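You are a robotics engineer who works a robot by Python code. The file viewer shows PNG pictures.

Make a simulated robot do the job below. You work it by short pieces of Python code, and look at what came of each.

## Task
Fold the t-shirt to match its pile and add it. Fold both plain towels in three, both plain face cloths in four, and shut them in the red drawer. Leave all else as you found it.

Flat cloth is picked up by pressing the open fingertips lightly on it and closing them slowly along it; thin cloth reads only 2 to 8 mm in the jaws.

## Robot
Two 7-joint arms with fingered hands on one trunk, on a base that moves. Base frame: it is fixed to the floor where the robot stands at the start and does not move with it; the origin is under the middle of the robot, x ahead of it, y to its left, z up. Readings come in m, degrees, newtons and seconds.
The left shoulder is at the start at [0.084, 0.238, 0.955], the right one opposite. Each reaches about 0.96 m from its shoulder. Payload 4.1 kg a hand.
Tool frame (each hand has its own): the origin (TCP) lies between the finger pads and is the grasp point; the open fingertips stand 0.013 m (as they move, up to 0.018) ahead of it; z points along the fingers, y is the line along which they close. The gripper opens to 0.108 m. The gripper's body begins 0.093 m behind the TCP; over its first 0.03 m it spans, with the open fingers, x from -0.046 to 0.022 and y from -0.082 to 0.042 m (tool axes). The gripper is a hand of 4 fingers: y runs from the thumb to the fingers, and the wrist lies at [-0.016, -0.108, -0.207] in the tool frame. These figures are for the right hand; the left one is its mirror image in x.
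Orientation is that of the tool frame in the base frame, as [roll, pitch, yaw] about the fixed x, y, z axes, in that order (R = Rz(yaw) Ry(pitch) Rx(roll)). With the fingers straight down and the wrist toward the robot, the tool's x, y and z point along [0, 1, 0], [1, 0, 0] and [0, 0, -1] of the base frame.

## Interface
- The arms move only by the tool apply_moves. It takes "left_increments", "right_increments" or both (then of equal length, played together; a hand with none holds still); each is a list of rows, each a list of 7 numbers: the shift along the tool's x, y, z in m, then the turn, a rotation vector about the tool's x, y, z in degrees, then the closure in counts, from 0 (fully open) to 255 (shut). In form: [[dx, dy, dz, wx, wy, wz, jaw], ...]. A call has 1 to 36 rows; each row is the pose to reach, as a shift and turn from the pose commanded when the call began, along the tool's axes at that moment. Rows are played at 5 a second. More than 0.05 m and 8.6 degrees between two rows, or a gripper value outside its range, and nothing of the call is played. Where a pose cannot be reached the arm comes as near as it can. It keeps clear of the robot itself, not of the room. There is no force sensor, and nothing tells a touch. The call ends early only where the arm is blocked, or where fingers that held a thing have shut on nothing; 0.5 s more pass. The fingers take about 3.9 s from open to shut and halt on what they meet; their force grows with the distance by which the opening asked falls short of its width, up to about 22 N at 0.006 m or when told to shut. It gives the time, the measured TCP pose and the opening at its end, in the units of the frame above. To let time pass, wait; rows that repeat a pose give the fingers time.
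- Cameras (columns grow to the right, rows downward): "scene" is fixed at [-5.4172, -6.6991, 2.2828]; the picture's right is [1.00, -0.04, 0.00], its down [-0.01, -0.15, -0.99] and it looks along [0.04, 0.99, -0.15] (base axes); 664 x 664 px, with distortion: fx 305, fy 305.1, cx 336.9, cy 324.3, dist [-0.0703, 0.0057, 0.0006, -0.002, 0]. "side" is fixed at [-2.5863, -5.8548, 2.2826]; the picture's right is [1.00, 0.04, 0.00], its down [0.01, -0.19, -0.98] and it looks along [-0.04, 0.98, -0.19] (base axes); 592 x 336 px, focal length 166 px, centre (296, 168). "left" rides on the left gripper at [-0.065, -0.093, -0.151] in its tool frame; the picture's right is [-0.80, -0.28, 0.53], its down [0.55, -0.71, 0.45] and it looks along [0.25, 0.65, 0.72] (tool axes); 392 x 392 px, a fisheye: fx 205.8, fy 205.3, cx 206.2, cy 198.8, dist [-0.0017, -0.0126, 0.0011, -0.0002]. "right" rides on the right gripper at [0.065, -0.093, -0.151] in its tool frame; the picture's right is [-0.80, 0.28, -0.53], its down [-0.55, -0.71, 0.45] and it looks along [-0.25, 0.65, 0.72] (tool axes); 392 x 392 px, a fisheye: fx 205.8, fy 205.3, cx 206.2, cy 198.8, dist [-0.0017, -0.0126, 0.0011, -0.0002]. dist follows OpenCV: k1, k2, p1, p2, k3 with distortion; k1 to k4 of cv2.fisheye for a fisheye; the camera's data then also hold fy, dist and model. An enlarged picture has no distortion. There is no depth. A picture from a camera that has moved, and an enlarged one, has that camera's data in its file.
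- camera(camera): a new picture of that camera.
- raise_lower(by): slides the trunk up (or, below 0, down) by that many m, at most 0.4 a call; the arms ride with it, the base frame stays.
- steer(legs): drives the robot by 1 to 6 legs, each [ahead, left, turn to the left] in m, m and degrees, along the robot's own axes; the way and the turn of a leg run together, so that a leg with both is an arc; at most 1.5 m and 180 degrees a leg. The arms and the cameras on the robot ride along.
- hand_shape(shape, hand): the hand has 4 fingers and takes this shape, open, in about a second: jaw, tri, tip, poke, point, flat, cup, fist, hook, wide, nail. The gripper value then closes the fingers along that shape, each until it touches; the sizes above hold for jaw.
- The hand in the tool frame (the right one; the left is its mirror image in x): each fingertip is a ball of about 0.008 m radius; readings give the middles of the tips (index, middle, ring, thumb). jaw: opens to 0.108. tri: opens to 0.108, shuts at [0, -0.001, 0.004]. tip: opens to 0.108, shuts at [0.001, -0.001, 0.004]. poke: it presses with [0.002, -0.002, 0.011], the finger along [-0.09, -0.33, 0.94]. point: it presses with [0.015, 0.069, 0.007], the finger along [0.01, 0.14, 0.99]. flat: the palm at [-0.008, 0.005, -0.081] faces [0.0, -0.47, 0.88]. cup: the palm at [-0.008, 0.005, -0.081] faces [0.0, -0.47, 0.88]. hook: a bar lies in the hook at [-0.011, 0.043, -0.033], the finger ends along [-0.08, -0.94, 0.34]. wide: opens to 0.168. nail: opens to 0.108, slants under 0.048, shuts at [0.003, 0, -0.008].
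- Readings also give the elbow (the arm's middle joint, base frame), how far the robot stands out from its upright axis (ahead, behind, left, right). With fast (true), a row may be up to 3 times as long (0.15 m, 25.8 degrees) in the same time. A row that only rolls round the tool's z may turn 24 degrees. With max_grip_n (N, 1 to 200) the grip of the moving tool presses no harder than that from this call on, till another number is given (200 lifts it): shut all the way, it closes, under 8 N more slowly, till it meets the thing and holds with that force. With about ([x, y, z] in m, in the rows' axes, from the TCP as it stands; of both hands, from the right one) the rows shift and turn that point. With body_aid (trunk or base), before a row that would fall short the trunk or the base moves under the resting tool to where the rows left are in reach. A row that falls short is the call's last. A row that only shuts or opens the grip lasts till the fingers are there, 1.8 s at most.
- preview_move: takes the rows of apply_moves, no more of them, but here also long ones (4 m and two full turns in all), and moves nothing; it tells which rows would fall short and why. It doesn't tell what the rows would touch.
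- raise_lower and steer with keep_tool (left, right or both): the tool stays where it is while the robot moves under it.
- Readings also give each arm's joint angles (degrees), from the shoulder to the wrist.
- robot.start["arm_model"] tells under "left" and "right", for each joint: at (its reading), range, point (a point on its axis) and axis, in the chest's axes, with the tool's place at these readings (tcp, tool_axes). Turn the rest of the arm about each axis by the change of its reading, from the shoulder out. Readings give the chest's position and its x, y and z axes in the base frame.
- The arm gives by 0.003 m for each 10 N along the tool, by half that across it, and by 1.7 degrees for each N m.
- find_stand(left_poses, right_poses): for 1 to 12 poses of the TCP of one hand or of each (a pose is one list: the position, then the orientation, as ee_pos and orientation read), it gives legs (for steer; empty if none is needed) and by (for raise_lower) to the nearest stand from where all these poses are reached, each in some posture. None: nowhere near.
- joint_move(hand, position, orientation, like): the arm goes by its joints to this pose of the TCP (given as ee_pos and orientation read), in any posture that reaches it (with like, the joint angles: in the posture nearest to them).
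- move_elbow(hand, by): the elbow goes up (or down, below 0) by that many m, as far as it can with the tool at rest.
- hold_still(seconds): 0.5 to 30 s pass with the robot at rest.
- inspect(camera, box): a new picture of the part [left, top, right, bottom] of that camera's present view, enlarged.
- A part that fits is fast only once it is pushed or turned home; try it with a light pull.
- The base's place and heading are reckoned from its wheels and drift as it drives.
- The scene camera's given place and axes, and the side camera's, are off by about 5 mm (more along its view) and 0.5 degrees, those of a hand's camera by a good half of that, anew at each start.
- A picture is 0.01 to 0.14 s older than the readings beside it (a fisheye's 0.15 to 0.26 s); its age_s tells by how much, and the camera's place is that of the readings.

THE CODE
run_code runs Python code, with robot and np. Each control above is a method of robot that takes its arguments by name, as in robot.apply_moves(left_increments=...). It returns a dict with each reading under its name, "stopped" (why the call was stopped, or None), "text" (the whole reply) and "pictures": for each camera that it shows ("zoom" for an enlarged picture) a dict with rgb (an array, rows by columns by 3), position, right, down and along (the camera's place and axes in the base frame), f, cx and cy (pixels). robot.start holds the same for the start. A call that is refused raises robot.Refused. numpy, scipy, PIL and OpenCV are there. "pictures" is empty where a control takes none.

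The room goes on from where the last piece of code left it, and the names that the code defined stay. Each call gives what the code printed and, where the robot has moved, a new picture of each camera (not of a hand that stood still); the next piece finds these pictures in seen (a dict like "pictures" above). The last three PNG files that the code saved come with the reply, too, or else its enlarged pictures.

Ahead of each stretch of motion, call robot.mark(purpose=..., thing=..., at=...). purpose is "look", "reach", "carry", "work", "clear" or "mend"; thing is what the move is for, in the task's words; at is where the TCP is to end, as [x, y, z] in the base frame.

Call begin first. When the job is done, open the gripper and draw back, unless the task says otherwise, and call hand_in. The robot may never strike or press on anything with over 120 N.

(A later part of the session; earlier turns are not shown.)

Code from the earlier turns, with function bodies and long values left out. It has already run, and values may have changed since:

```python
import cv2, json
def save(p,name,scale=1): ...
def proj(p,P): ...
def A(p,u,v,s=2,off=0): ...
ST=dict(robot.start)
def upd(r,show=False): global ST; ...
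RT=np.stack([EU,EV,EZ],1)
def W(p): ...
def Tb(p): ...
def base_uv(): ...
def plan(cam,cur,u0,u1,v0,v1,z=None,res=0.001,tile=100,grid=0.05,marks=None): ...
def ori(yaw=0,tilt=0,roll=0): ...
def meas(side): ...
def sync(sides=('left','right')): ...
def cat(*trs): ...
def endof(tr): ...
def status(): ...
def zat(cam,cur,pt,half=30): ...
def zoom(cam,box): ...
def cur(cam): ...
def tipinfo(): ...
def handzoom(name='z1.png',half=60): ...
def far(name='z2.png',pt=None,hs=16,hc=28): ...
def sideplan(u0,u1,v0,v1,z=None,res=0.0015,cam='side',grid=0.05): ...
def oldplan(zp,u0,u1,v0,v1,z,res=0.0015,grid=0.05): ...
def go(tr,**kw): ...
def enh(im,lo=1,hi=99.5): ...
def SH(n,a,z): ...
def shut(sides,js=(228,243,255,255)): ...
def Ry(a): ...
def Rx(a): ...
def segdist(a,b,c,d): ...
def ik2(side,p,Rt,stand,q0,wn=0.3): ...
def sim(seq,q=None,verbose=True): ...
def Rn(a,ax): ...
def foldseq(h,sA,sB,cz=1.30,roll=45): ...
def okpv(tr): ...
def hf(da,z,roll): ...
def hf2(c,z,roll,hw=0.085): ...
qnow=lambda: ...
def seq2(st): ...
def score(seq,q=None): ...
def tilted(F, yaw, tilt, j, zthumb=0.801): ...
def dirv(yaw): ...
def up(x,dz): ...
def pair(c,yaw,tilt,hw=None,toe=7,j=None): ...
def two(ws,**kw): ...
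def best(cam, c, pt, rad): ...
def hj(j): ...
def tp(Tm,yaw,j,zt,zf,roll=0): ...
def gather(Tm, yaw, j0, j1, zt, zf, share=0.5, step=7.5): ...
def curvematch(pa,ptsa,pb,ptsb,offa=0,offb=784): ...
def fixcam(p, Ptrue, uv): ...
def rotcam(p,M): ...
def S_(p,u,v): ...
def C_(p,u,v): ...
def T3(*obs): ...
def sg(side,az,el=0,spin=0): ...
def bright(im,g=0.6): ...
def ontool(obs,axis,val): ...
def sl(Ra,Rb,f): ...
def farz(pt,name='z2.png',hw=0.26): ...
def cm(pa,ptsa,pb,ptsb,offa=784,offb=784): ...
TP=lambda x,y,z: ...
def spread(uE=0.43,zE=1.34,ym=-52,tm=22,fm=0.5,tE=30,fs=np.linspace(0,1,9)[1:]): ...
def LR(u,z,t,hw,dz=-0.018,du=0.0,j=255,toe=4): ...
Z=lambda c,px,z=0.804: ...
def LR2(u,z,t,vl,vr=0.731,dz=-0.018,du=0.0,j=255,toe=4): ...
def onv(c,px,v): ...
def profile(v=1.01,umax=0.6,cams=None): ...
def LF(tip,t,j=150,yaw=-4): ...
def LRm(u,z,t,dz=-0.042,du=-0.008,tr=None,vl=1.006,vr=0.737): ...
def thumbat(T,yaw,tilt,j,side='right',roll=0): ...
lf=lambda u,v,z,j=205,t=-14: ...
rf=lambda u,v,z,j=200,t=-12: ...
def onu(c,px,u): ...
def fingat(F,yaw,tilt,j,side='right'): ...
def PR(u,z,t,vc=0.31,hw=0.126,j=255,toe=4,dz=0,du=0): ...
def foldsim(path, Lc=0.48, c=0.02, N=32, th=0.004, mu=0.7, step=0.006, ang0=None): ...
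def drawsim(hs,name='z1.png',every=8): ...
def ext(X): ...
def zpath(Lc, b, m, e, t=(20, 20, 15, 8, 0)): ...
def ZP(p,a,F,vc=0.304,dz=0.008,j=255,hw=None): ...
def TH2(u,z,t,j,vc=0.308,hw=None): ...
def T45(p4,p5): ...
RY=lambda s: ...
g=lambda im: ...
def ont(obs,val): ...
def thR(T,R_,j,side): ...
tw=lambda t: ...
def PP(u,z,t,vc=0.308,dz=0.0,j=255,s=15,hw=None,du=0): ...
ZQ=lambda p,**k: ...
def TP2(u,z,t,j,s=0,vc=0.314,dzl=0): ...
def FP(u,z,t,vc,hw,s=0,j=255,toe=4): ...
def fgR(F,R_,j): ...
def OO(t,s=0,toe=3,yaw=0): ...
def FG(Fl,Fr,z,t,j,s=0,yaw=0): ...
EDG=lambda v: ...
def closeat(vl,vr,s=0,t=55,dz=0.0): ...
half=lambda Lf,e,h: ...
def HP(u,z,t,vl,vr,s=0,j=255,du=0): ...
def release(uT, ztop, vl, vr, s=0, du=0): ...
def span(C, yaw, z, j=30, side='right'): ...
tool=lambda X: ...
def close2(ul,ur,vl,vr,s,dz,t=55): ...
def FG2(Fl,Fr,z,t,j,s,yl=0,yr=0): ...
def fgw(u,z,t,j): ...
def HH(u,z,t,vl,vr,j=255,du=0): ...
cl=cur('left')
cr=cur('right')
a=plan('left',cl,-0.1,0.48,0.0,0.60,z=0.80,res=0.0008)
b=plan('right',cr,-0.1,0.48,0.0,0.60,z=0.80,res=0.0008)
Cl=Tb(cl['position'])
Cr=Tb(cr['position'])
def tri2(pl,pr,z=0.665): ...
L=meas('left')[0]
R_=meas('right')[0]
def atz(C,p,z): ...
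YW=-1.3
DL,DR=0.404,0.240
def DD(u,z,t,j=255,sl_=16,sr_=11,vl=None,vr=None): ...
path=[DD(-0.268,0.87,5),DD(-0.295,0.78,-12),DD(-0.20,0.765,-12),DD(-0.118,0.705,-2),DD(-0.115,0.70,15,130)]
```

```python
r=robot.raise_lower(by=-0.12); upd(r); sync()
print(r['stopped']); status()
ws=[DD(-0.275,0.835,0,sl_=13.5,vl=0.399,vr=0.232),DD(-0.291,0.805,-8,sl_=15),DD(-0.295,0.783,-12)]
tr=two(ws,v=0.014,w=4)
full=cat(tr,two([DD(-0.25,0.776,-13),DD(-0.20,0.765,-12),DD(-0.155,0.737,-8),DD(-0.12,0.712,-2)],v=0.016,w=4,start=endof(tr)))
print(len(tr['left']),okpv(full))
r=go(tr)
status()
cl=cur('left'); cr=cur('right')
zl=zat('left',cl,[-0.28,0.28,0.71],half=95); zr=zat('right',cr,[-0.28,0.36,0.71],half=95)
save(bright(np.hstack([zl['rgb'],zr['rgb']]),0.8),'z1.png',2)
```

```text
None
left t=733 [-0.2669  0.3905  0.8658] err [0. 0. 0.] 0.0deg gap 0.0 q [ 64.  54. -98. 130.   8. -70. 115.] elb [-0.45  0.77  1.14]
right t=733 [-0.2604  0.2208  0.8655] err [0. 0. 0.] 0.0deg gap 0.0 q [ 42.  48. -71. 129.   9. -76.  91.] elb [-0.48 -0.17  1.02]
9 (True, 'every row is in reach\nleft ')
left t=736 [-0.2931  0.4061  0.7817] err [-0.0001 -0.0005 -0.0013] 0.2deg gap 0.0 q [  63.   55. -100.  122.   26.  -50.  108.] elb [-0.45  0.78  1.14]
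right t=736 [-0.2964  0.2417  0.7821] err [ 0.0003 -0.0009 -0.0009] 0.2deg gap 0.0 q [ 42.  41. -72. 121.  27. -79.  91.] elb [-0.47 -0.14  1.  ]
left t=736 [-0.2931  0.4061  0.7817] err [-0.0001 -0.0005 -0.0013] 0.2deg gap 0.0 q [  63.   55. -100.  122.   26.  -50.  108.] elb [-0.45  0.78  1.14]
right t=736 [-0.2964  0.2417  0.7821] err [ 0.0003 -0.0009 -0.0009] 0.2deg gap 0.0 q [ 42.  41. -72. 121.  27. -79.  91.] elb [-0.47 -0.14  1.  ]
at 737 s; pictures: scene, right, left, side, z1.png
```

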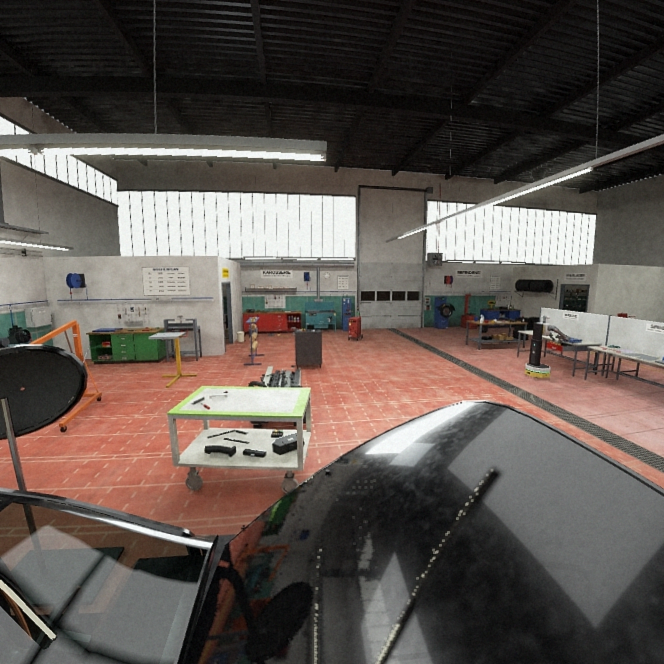

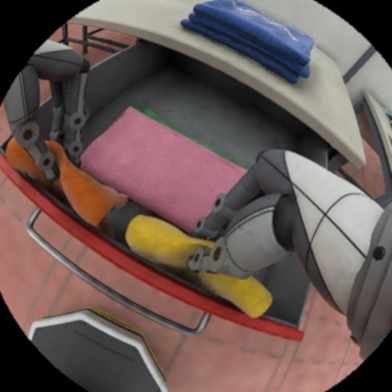

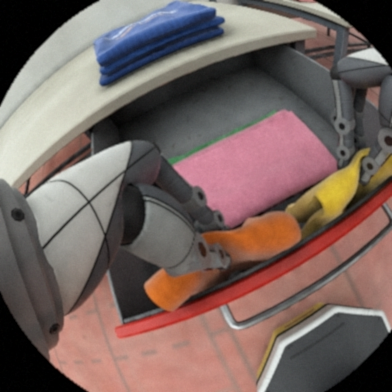

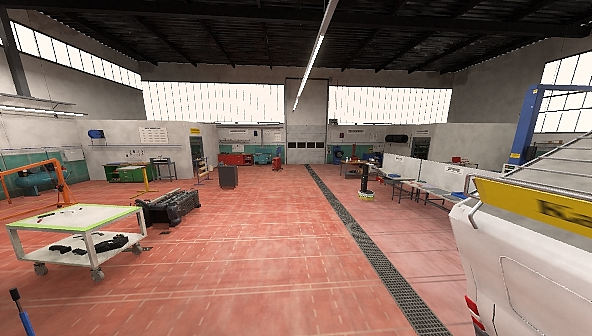

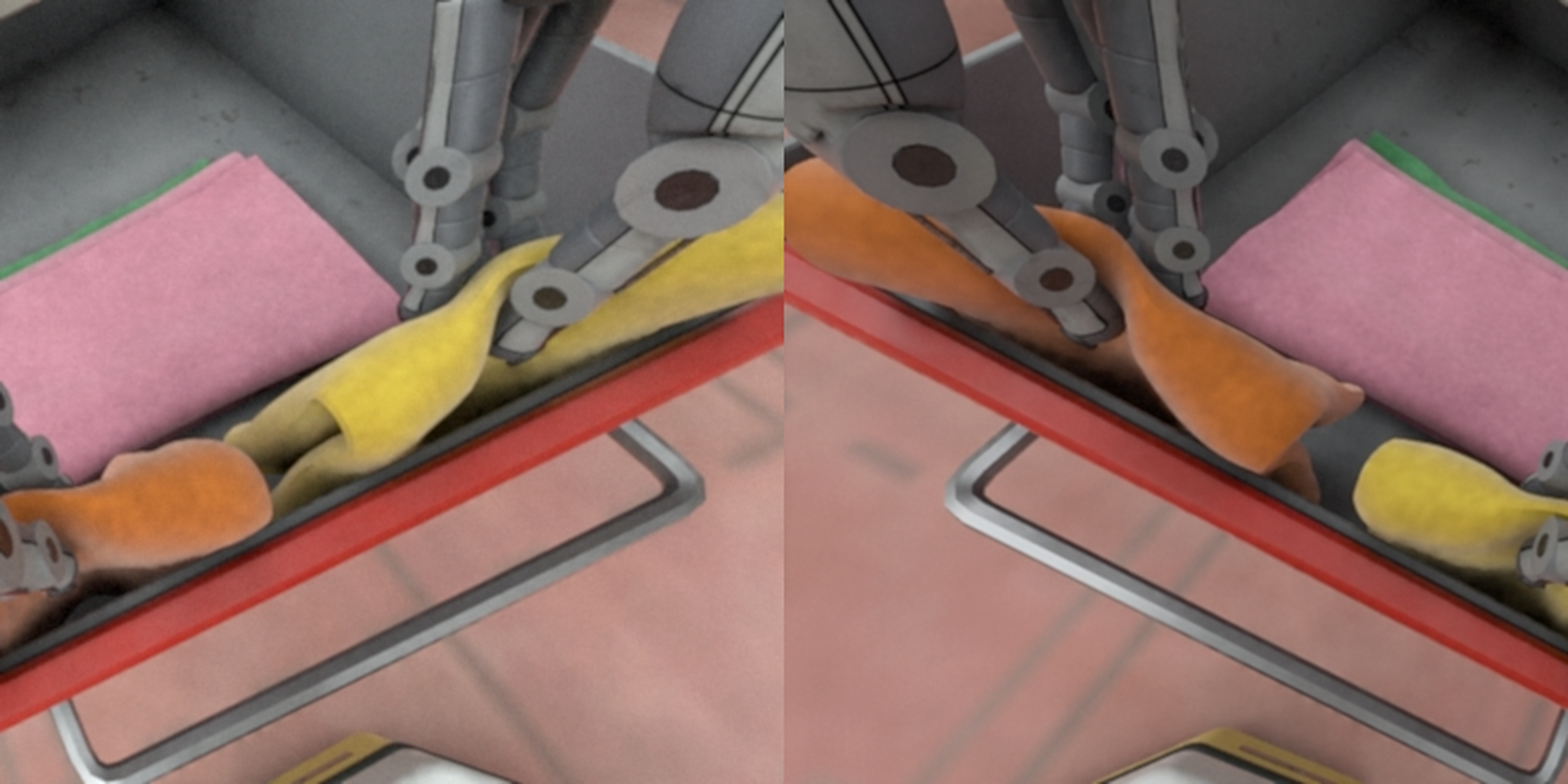

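```python
ws=[DD(-0.293,0.771,-14),DD(-0.25,0.767,-15),DD(-0.20,0.755,-13),DD(-0.165,0.735,-10),DD(-0.142,0.72,-7)]
tr=two(ws,v=0.013,w=4)
r=go(tr)
status()
cl=cur('left'); cr=cur('right')
zl=zat('left',cl,[-0.19,0.31,0.69],half=105); zr=zat('right',cr,[-0.19,0.33,0.69],half=105)
save(bright(np.hstack([zl['rgb'],zr['rgb']]),0.8),'z1.png',2)
a=plan('left',cl,-0.34,-0.02,0.10,0.54,z=0.675,res=0.0006)
b=plan('right',cr,-0.34,-0.02,0.10,0.54,z=0.675,res=0.0006)
save(bright(np.hstack([a,b]),0.8),'pl.png',1)
```

```text
left t=741 [-0.14    0.4024  0.7187] err [ 0.0001 -0.0007 -0.0013] 0.4deg gap 0.0 q [ 63.  42. -99.  88.  33. -33.  97.] elb [-0.42  0.71  1.09]
right t=741 [-0.1433  0.238   0.7187] err [ 0.0004 -0.0011 -0.0013] 0.3deg gap 0.0 q [ 47.  32. -71.  89.  28. -58.  79.] elb [-0.44 -0.08  0.99]
left t=741 [-0.14    0.4024  0.7187] err [ 0.0001 -0.0007 -0.0013] 0.4deg gap 0.0 q [ 63.  42. -99.  88.  33. -33.  97.] elb [-0.42  0.71  1.09]
right t=741 [-0.1433  0.238   0.7187] err [ 0.0004 -0.0011 -0.0013] 0.3deg gap 0.0 q [ 47.  32. -71.  89.  28. -58.  79.] elb [-0.44 -0.08  0.99]
at 742 s; pictures: scene, right, left, side, z1.png, pl.png
```

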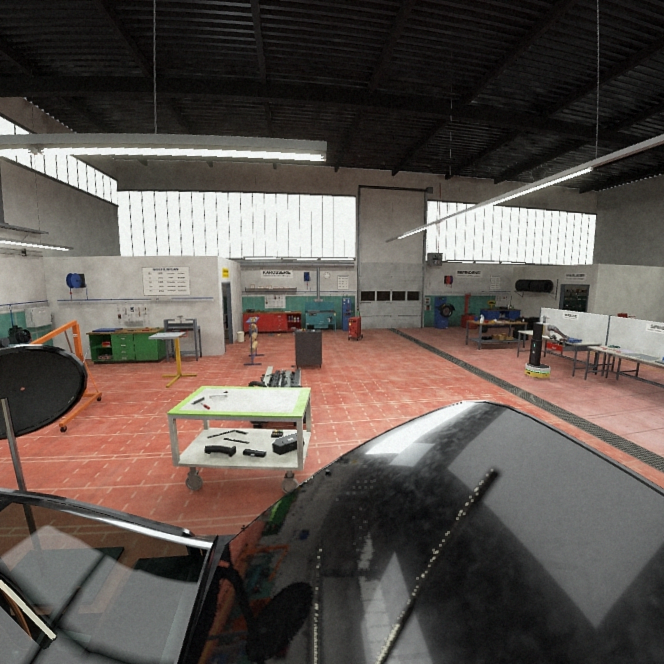

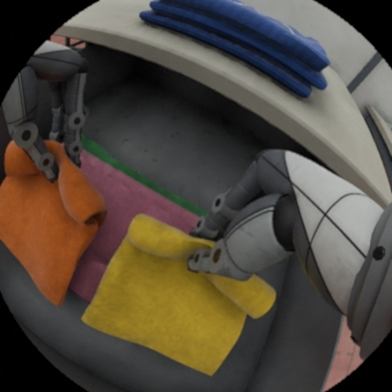

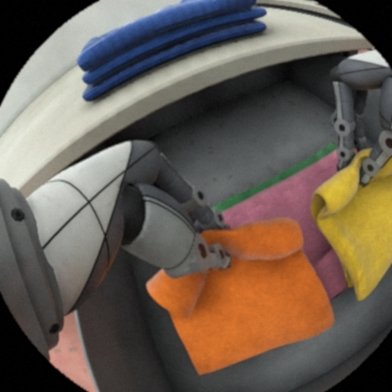

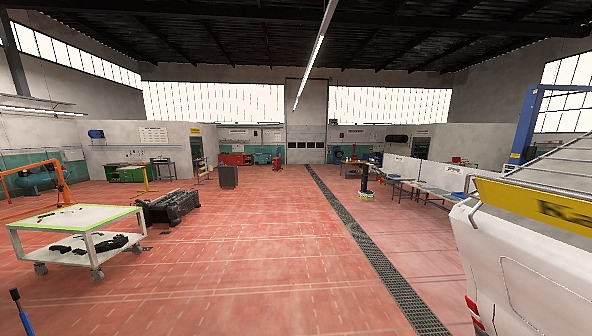

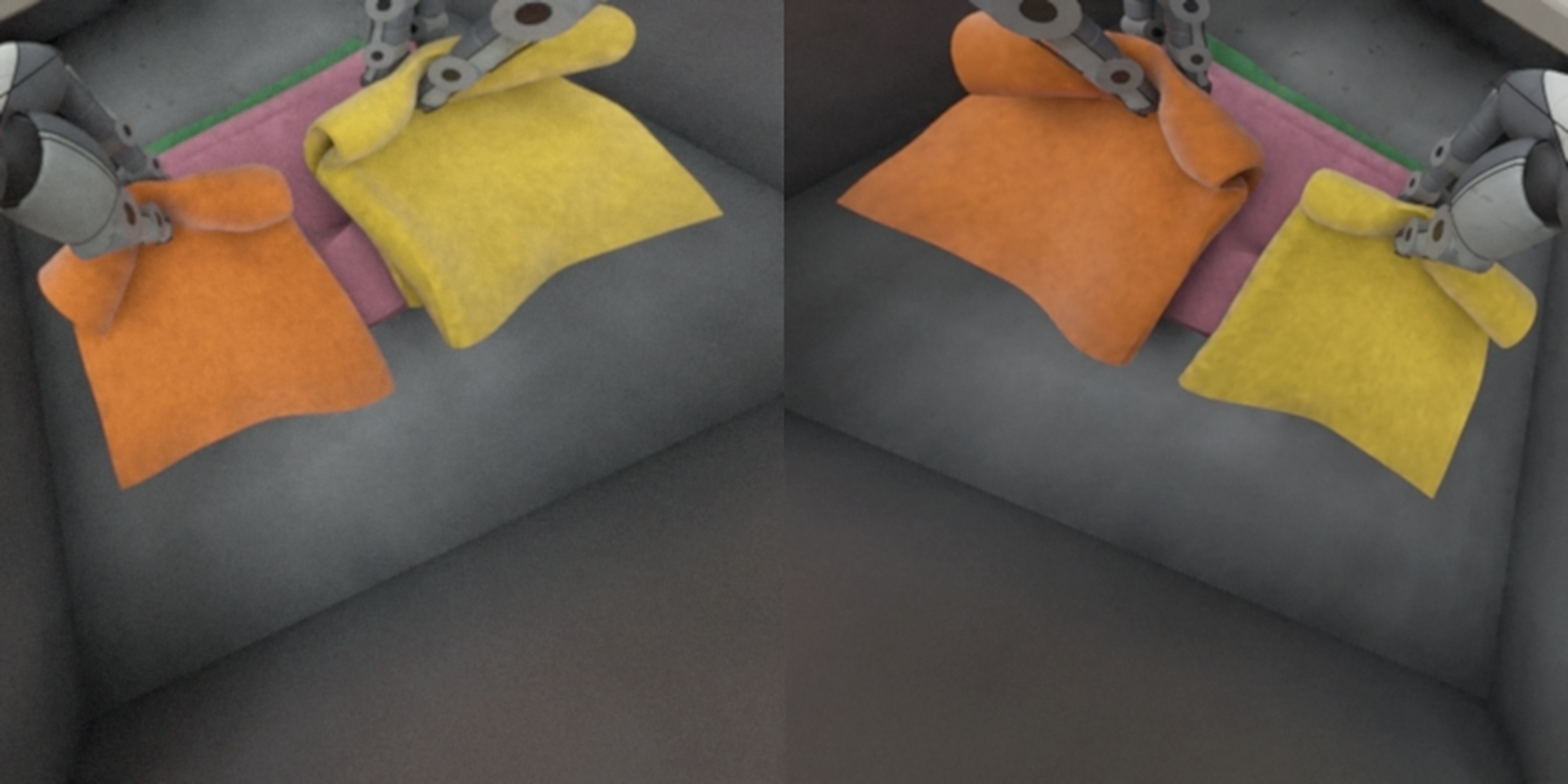

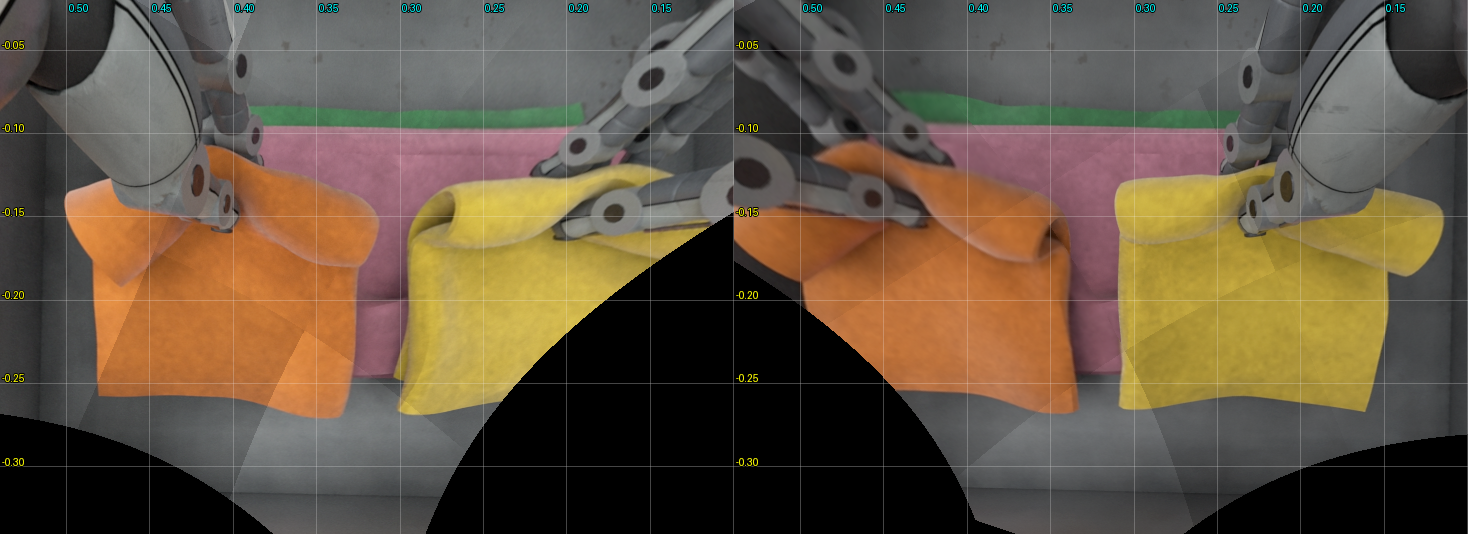

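```python
zl=zat('left',cl,[-0.215,0.315,0.67],half=33); zr=zat('right',cr,[-0.215,0.32,0.67],half=33)
save(bright(np.hstack([zl['rgb'],zr['rgb']]),0.7),'z1.png',2)
print(Tb(cl['position']),Tb(cr['position']))
```

```text
[-0.213   0.3908  0.891 ] [-0.2146  0.2731  0.8918]
at 742 s; pictures: z1.png
```

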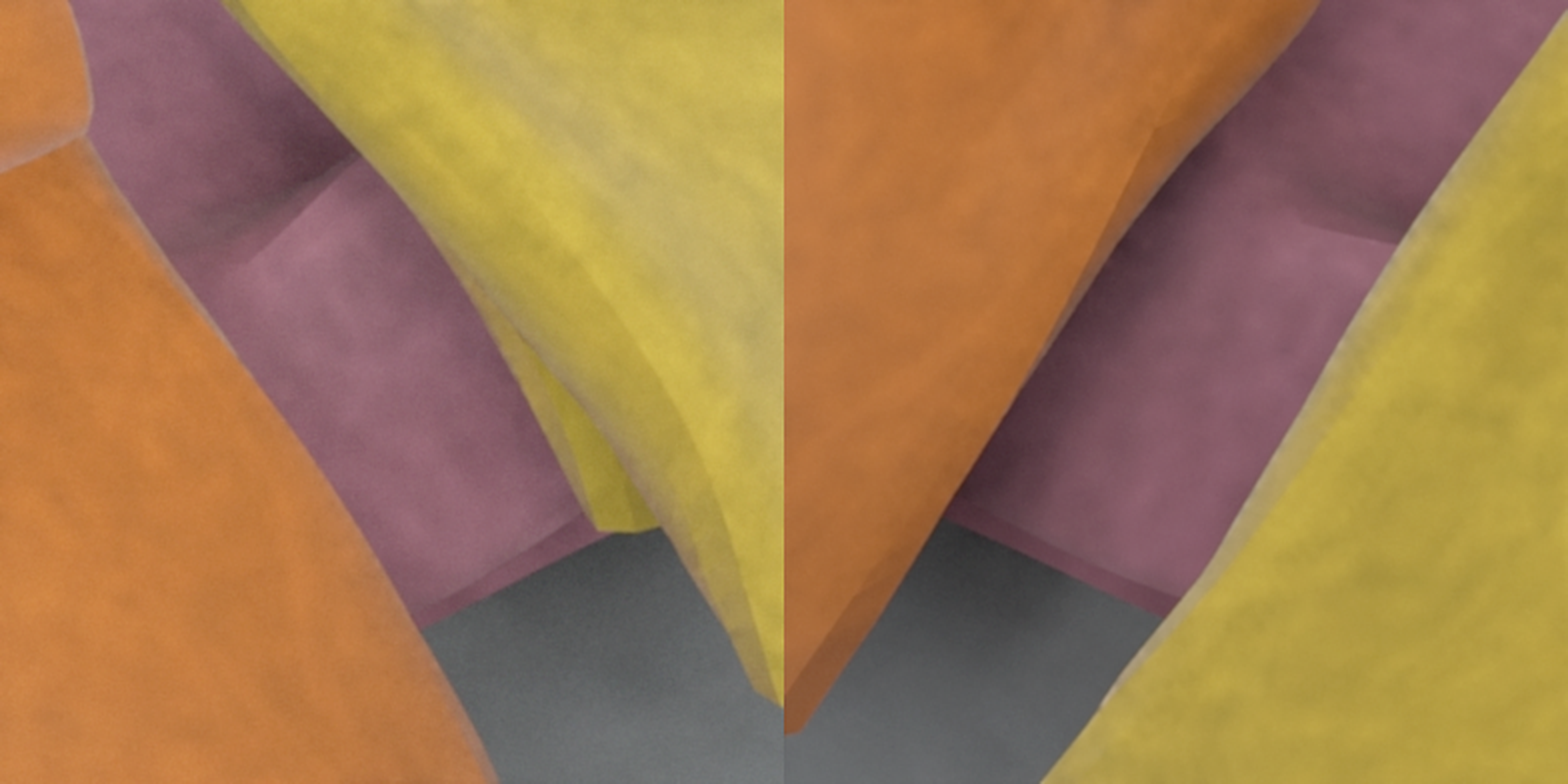

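```python
print('ridge start',T3(A(zl,235,270),A(zr,1285,220,off=784)))
def rect(c,u0,u1,v0,v1,z,res=0.0004):
    U=np.arange(u1,u0,-res); V=np.arange(v1,v0,-res); uu,vv=np.meshgrid(U,V,indexing='ij')
    P=np.stack([uu.ravel(),vv.ravel(),np.full(uu.size,z)],1); Pw=(RT@P.T).T+W([0,0,0])
    px=proj(c,Pw).astype(np.float32)
    return cv2.remap(c['rgb'],px[:,0].reshape(uu.shape),px[:,1].reshape(uu.shape),cv2.INTER_LINEAR)
def hp(im):
    g=im.astype(np.float32).mean(2); return cv2.GaussianBlur(g,(0,0),1.2)-cv2.GaussianBlur(g,(0,0),6)
for uc in (-0.24,-0.228,-0.215,-0.203,-0.19,-0.18):
    sc=[]
    zs=np.arange(0.65,0.705,0.002)
    for z in zs:
        a=hp(rect(zl,uc-0.012,uc+0.012,0.305,0.338,z))[12:-12,22:-22]; b=hp(rect(zr,uc-0.012,uc+0.012,0.305,0.338,z))[12:-12,22:-22]
        sc.append(np.corrcoef(a.ravel(),b.ravel())[0,1])
    i=int(np.argmax(sc)); print(uc,round(zs[i],3),round(sc[i],2))
```

```text
ridge start (array([-0.204,  0.322,  0.683]), [0.0008, 0.0008])
-0.24 0.682 0.46
-0.228 0.684 0.35
-0.215 0.692 0.43
-0.203 0.696 0.69
-0.19 0.65 0.3
-0.18 0.688 0.2
at 742 s; pictures: none, as the robot has not moved
```

```python
robot.mark(purpose='mend',thing='pink towel under the face cloths',at=[float(x) for x in W([-0.167,0.403,0.718])])
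r=go(two([DD(-0.167,0.718,-7)],v=0.006,w=4))
status()
cl=cur('left'); cr=cur('right')
zl=zat('left',cl,[-0.22,0.315,0.67],half=36); zr=zat('right',cr,[-0.22,0.32,0.67],half=36)
save(bright(np.hstack([zl['rgb'],zr['rgb']]),0.7),'z1.png',2)
a=plan('left',cl,-0.34,-0.02,0.10,0.54,z=0.675,res=0.0006)
b=plan('right',cr,-0.34,-0.02,0.10,0.54,z=0.675,res=0.0006)
save(bright(np.hstack([a,b]),0.8),'pl.png',1)
def hprof(zl,zr,us,v0=0.305,v1=0.338):
    for uc in us:
        sc=[]; zs=np.arange(0.65,0.705,0.002)
        for z in zs:
            a=hp(rect(zl,uc-0.012,uc+0.012,v0,v1,z))[12:-12,22:-22]; b=hp(rect(zr,uc-0.012,uc+0.012,v0,v1,z))[12:-12,22:-22]
            sc.append(np.corrcoef(a.ravel(),b.ravel())[0,1])
        i=int(np.argmax(sc)); print(uc,round(zs[i],3),round(sc[i],2))
hprof(zl,zr,(-0.25,-0.24,-0.228,-0.215,-0.203,-0.19,-0.18))
```

```text
left t=743 [-0.1641  0.4023  0.7166] err [ 0.0009 -0.0014 -0.0014] 0.4deg gap 0.0 q [ 62.  43. -99.  92.  28. -34. 101.] elb [-0.42  0.72  1.09]
right t=743 [-0.1685  0.238   0.7161] err [ 0.0002 -0.0017 -0.0019] 0.3deg gap 0.0 q [ 45.  34. -72.  93.  26. -60.  82.] elb [-0.45 -0.09  0.99]
left t=743 [-0.1641  0.4023  0.7166] err [ 0.0009 -0.0014 -0.0014] 0.4deg gap 0.0 q [ 62.  43. -99.  92.  28. -34. 101.] elb [-0.42  0.72  1.09]
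right t=743 [-0.1685  0.238   0.7161] err [ 0.0002 -0.0017 -0.0019] 0.3deg gap 0.0 q [ 45.  34. -72.  93.  26. -60.  82.] elb [-0.45 -0.09  0.99]
-0.25 0.676 0.18
-0.24 0.68 0.34
-0.228 0.688 0.52
-0.215 0.674 0.49
-0.203 0.674 0.32
-0.19 0.686 0.15
-0.18 0.664 0.26
at 743 s; pictures: scene, right, left, side, z1.png, pl.png
```

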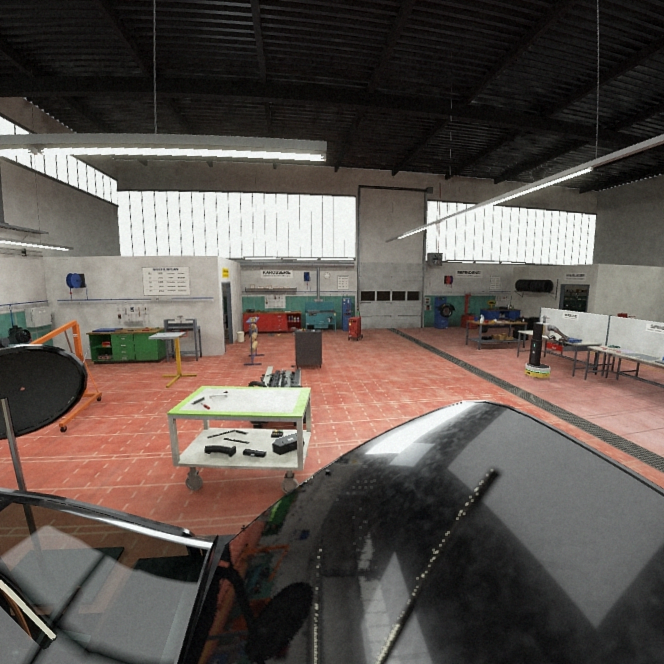

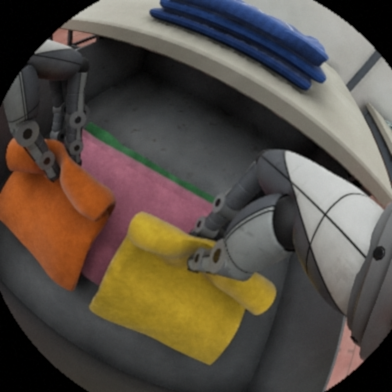

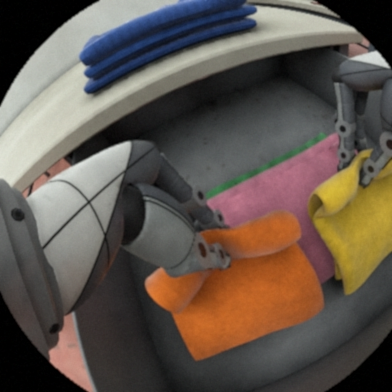

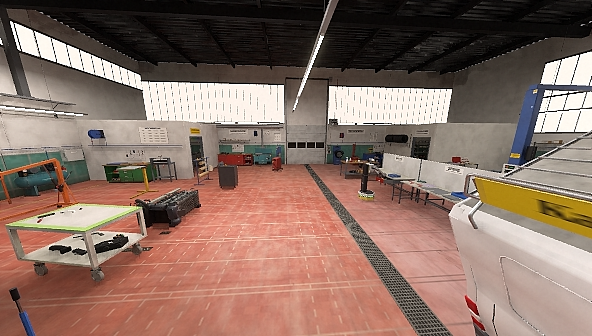

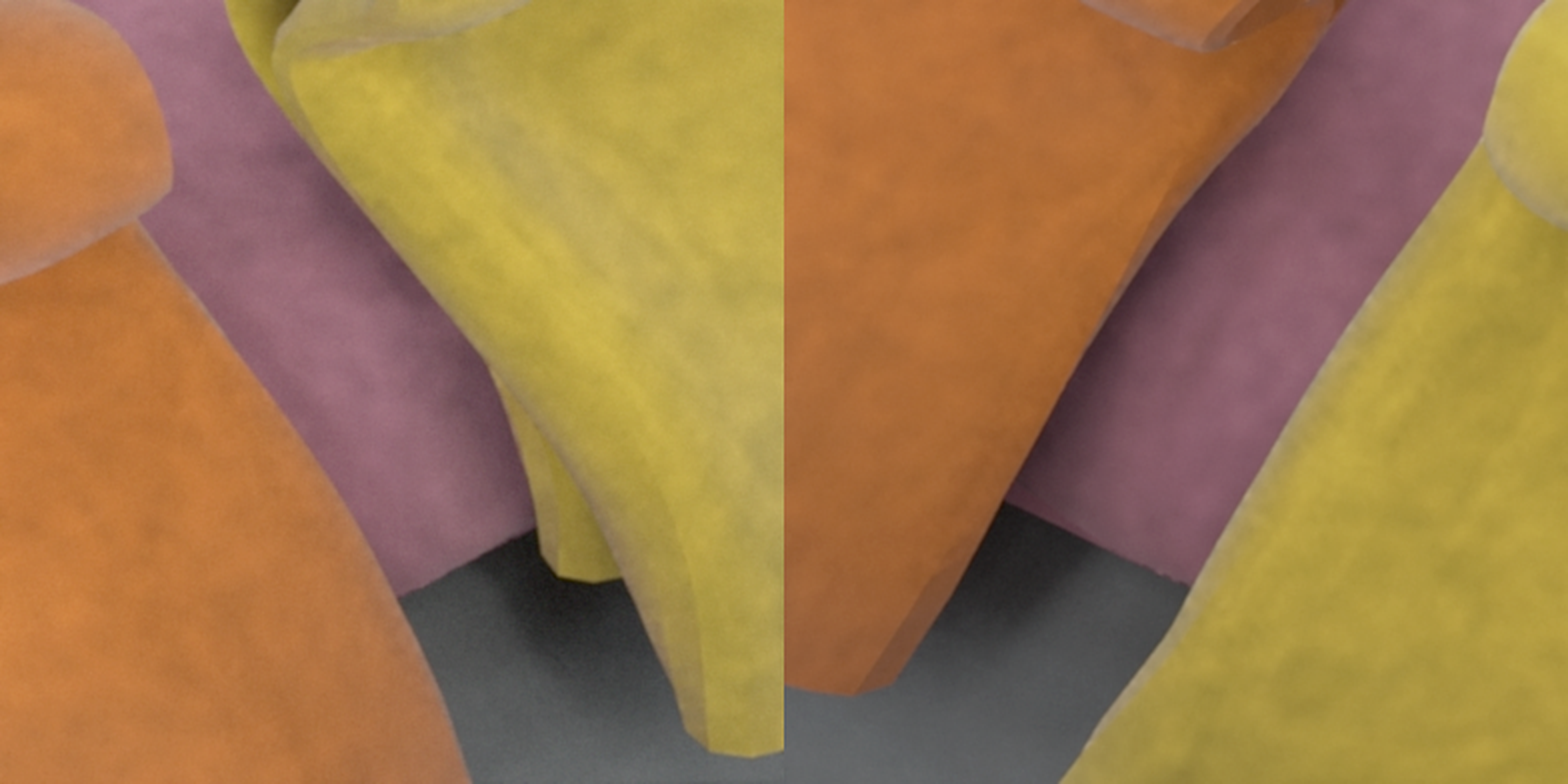

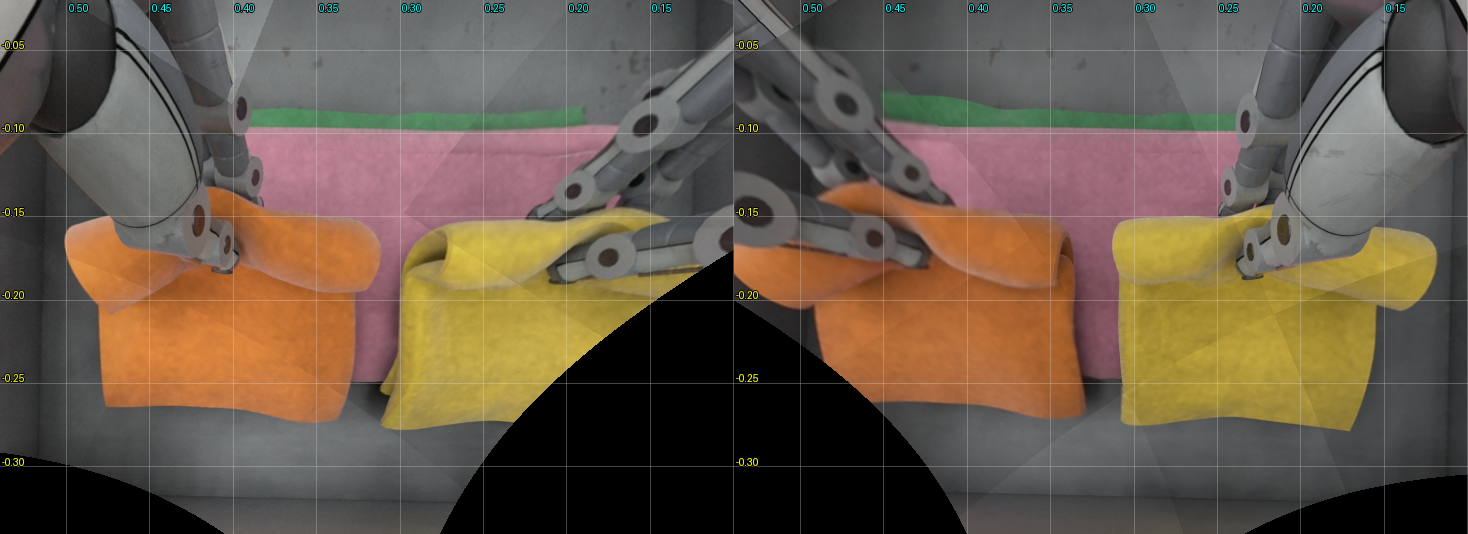

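```python
def DT(u,z,t,j):
    (pl,Rl,_),(pr,Rr,_)=DD(u,z,t,j)
    return thR(pl,Rl,j,'left'),thR(pr,Rr,j,'right')
robot.mark(purpose='carry',thing='folded face cloths',at=[float(x) for x in W([-0.14,0.403,0.70])])
t1=two([DD(-0.153,0.704,-10)],v=0.006,w=3)
t2=two([DT(-0.170,0.699,-7,215),DT(-0.172,0.694,4,185),DT(-0.172,0.693,14,135)],v=0.006,w=4,jr=11,start=endof(t1),ease=False)
t2={s:x+[x[-1]]*2 for s,x in t2.items()}
r=go(cat(t1,t2))
status(); tipinfo()
cl=cur('left'); cr=cur('right')
zl=zat('left',cl,[-0.19,0.31,0.69],half=105); zr=zat('right',cr,[-0.19,0.33,0.69],half=105)
save(bright(np.hstack([zl['rgb'],zr['rgb']]),0.8),'z1.png',2)
handzoom('z2.png',70)
```

```text
left t=747 [-0.1389  0.3988  0.703 ] err [-0.0001 -0.0003 -0.0018] 0.4deg gap 0.0494 q [ 43.  40. -82.  85. -10. -34. 108.] elb [-0.49  0.72  0.99]
right t=747 [-0.1427  0.2418  0.7032] err [-0.0004 -0.0017 -0.0014] 0.5deg gap 0.0507 q [ 36.  30. -69.  87.  -8. -50.  92.] elb [-0.49 -0.09  0.94]
left t=747 [-0.1389  0.3988  0.703 ] err [-0.0001 -0.0003 -0.0018] 0.4deg gap 0.0494 q [ 43.  40. -82.  85. -10. -34. 108.] elb [-0.49  0.72  0.99]
right t=747 [-0.1427  0.2418  0.7032] err [-0.0004 -0.0017 -0.0014] 0.5deg gap 0.0507 q [ 36.  30. -69.  87.  -8. -50.  92.] elb [-0.49 -0.09  0.94]
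left tips z [0.7013 0.6964 0.6946 0.6837] tool [ 0.033   0.004   0.0332  0.0043  0.034   0.0013 -0.0335  0.0026]
right tips z [0.6998 0.6979 0.6977 0.6839] tool [ 0.0332  0.0051  0.0332  0.0034  0.0324  0.     -0.034   0.0029]
at 747 s; pictures: scene, right, left, side, z1.png, z2.png
```

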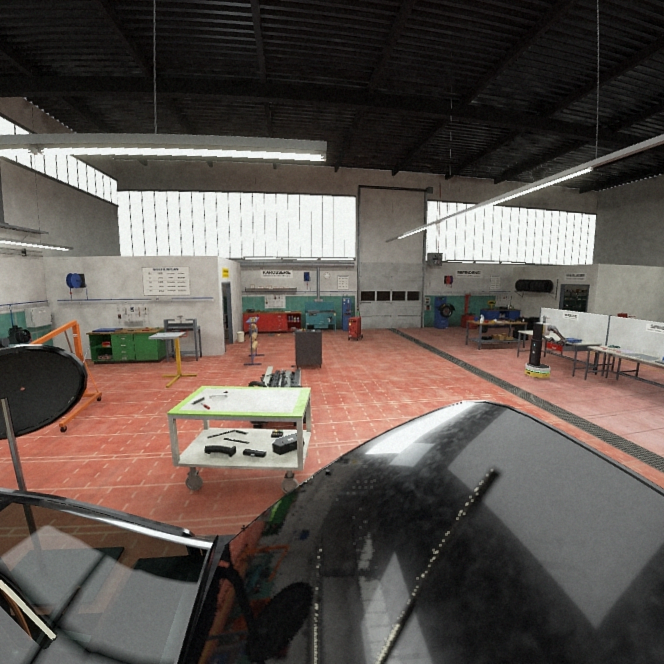

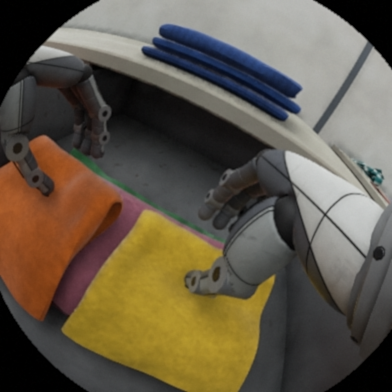

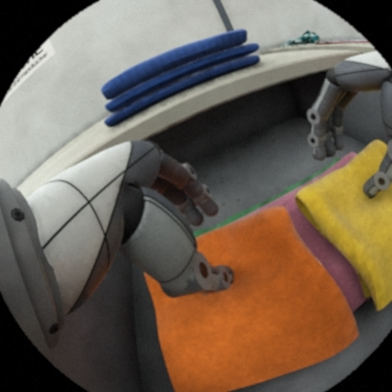

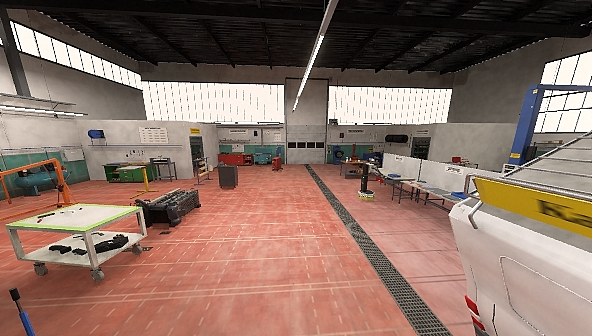

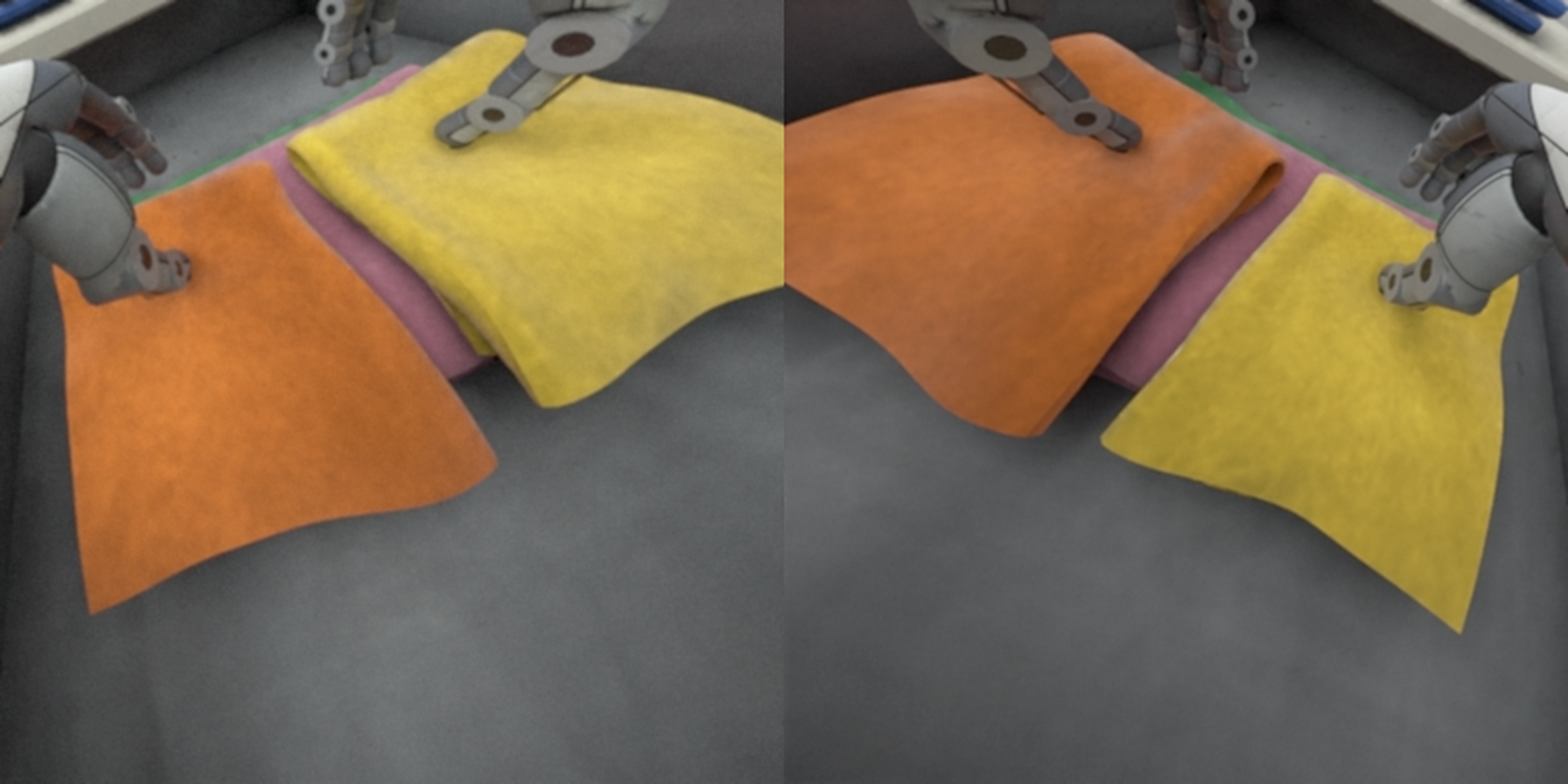

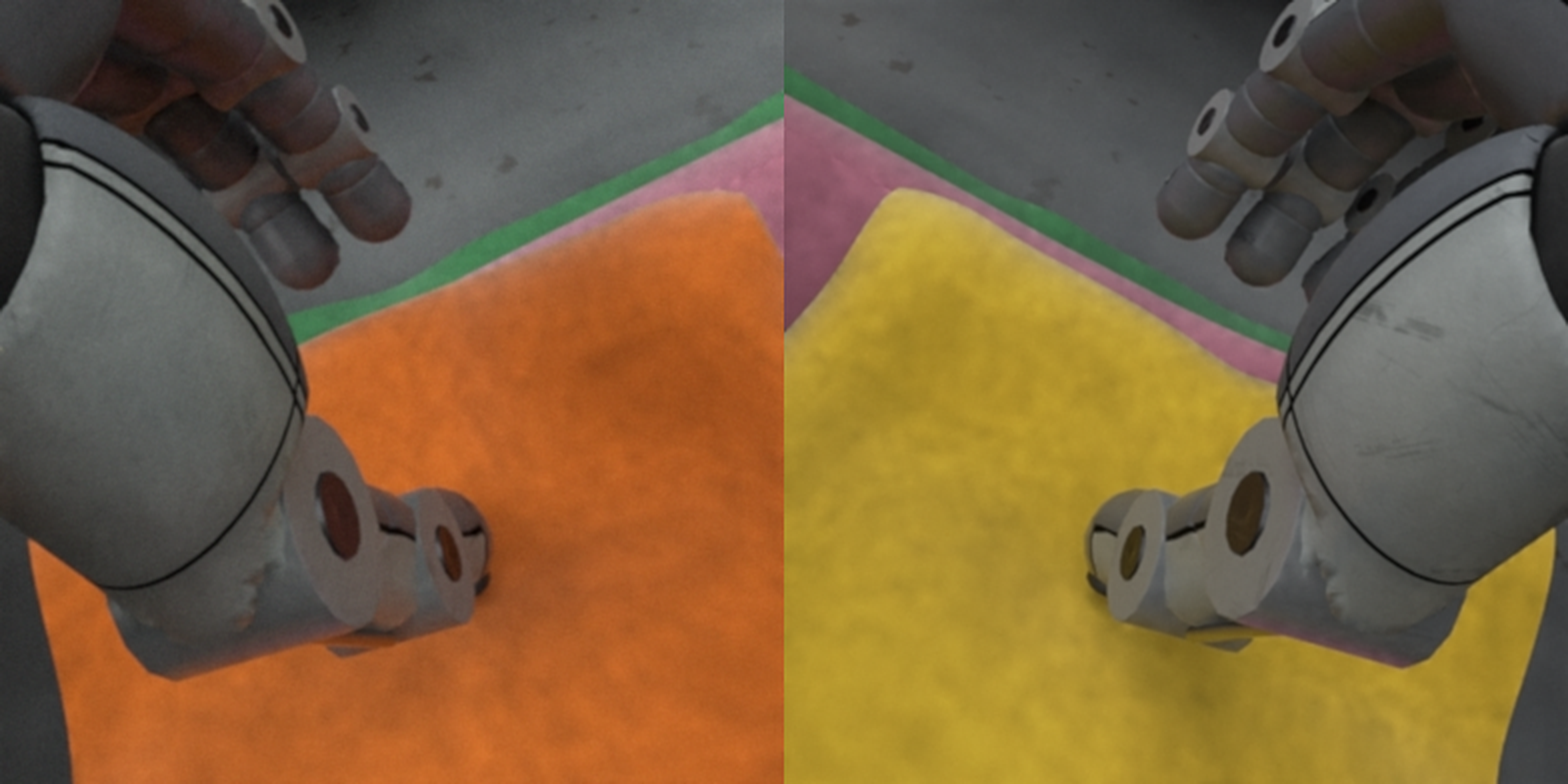

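```python
def PP(u,z,t,j=255,vl=0.478,vr=0.146,toe=3,s=5):
    k=np.tan(np.radians(YW))
    Rl=ori(YW-toe,t)@RY(-s); Rr=ori(YW+toe,t)@RY(s)
    dv=k*(u+0.35)
    return ((np.array([u-k*(vl-0.316),vl+dv,z]),Rl,j),(np.array([u-k*(vr-0.316),vr+dv,z]),Rr,j))
print(Tb(ST['chest position']))
path=[PP(-0.24,0.83,18,200,0.44,0.19),PP(-0.39,0.80,30),PP(-0.385,0.715,42),PP(-0.2,0.715,50),PP(0.0,0.715,58)]
for ch in (1.205,1.14):
    print(ch); sim([((*base_uv(),ch),w[0],w[1]) for w in path],q=qnow())
```

```text
[-0.8112  0.2891  1.2031]
1.205
 L e0.000 [ 42  54 -81 122  -9 -66  98] elb[-0.51  0.8   1.04] R e0.000 [ 28  41 -65 123 -11 -77  82] elb[-0.54 -0.16  0.95] d=0.26
 L e0.000 [ 19  61 -87 129 -49 -69 109] elb[-0.64  0.84  1.01] R e0.000 [  7  48 -75 130 -50 -73  95] elb[-0.68 -0.21  0.93] d=0.35
 L e0.000 [ 17  53 -90 105 -71 -70 129] elb[-0.65  0.81  0.96] R e0.000 [  7  45 -81 106 -72 -71 119] elb[-0.67 -0.2   0.91] d=0.35
 L e0.000 [ 31  44 -86  81 -69 -60 142] elb[-0.55  0.76  0.96] R e0.000 [ 24  39 -76  83 -69 -61 132] elb[-0.57 -0.16  0.92] d=0.35
 L e0.012 [ 43  23 -74  34 -90 -45 168] elb[-0.46  0.62  0.95] R e0.000 [ 44  23 -85  35 -75 -53 166] elb[-0.45 -0.03  0.95] d=0.35
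1.14
 L e0.000 [ 49  58 -80 130  -1 -71  97] elb[-0.5   0.81  1.02] R e0.000 [ 28  38 -56 130  -5 -85  73] elb[-0.53 -0.14  0.87] d=0.26
 L e0.000 [ 23  64 -86 140 -43 -75 104] elb[-0.63  0.85  0.97] R e0.000 [ -5  39 -58 140 -44 -71  71] elb[-0.74 -0.17  0.82] d=0.35
 L e0.000 [ 18  58 -89 118 -66 -72 121] elb[-0.65  0.83  0.92] R e0.000 [ -4  43 -64 117 -71 -60 103] elb[-0.74 -0.19  0.84] d=0.35
 L e0.000 [ 32  49 -83  94 -64 -60 133] elb[-0.55  0.79  0.92] R e0.000 [ 15  39 -59  95 -69 -51 116] elb[-0.62 -0.16  0.84] d=0.35
 L e0.000 [ 47  32 -82  48 -77 -47 163] elb[-0.45  0.67  0.92] R e0.000 [ 38  29 -63  53 -83 -44 149] elb[-0.47 -0.08  0.88] d=0.35
at 747 s; pictures: none, as the robot has not moved
```

```python
robot.mark(purpose='clear',thing='folded face cloths',at=[float(x) for x in W([-0.25,0.44,0.83])])
ws=[DD(-0.146,0.742,15,140),PP(-0.19,0.80,16,170,0.42,0.215,s=10),PP(-0.26,0.835,17,205,0.44,0.19,s=7)]
r=go(two(ws,v=0.028,w=5))
status()
cl=cur('left'); cr=cur('right')
zl=zat('left',cl,[-0.18,0.31,0.68],half=80); zr=zat('right',cr,[-0.18,0.32,0.68],half=80)
save(bright(np.hstack([zl['rgb'],zr['rgb']]),0.8),'z1.png',2)
a=plan('left',cl,-0.34,-0.02,0.10,0.54,z=0.68,res=0.0006)
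b=plan('right',cr,-0.34,-0.02,0.10,0.54,z=0.68,res=0.0006)
save(bright(np.hstack([a,b]),0.8),'pl.png',1)
```

```text
left t=749 [-0.2574  0.4366  0.8344] err [-0.0002 -0.0013 -0.0006] 0.3deg gap 0.0234 q [ 47.  57. -88. 126.  -9. -66. 105.] elb [-0.51  0.81  1.07]
right t=749 [-0.2629  0.1865  0.834 ] err [-0.     -0.0014 -0.001 ] 0.1deg gap 0.0213 q [ 31.  46. -69. 126. -10. -76.  88.] elb [-0.53 -0.18  0.97]
left t=749 [-0.2574  0.4366  0.8344] err [-0.0002 -0.0013 -0.0006] 0.3deg gap 0.0234 q [ 47.  57. -88. 126.  -9. -66. 105.] elb [-0.51  0.81  1.07]
right t=749 [-0.2629  0.1865  0.834 ] err [-0.     -0.0014 -0.001 ] 0.1deg gap 0.0213 q [ 31.  46. -69. 126. -10. -76.  88.] elb [-0.53 -0.18  0.97]
at 749 s; pictures: scene, right, left, side, z1.png, pl.png
```

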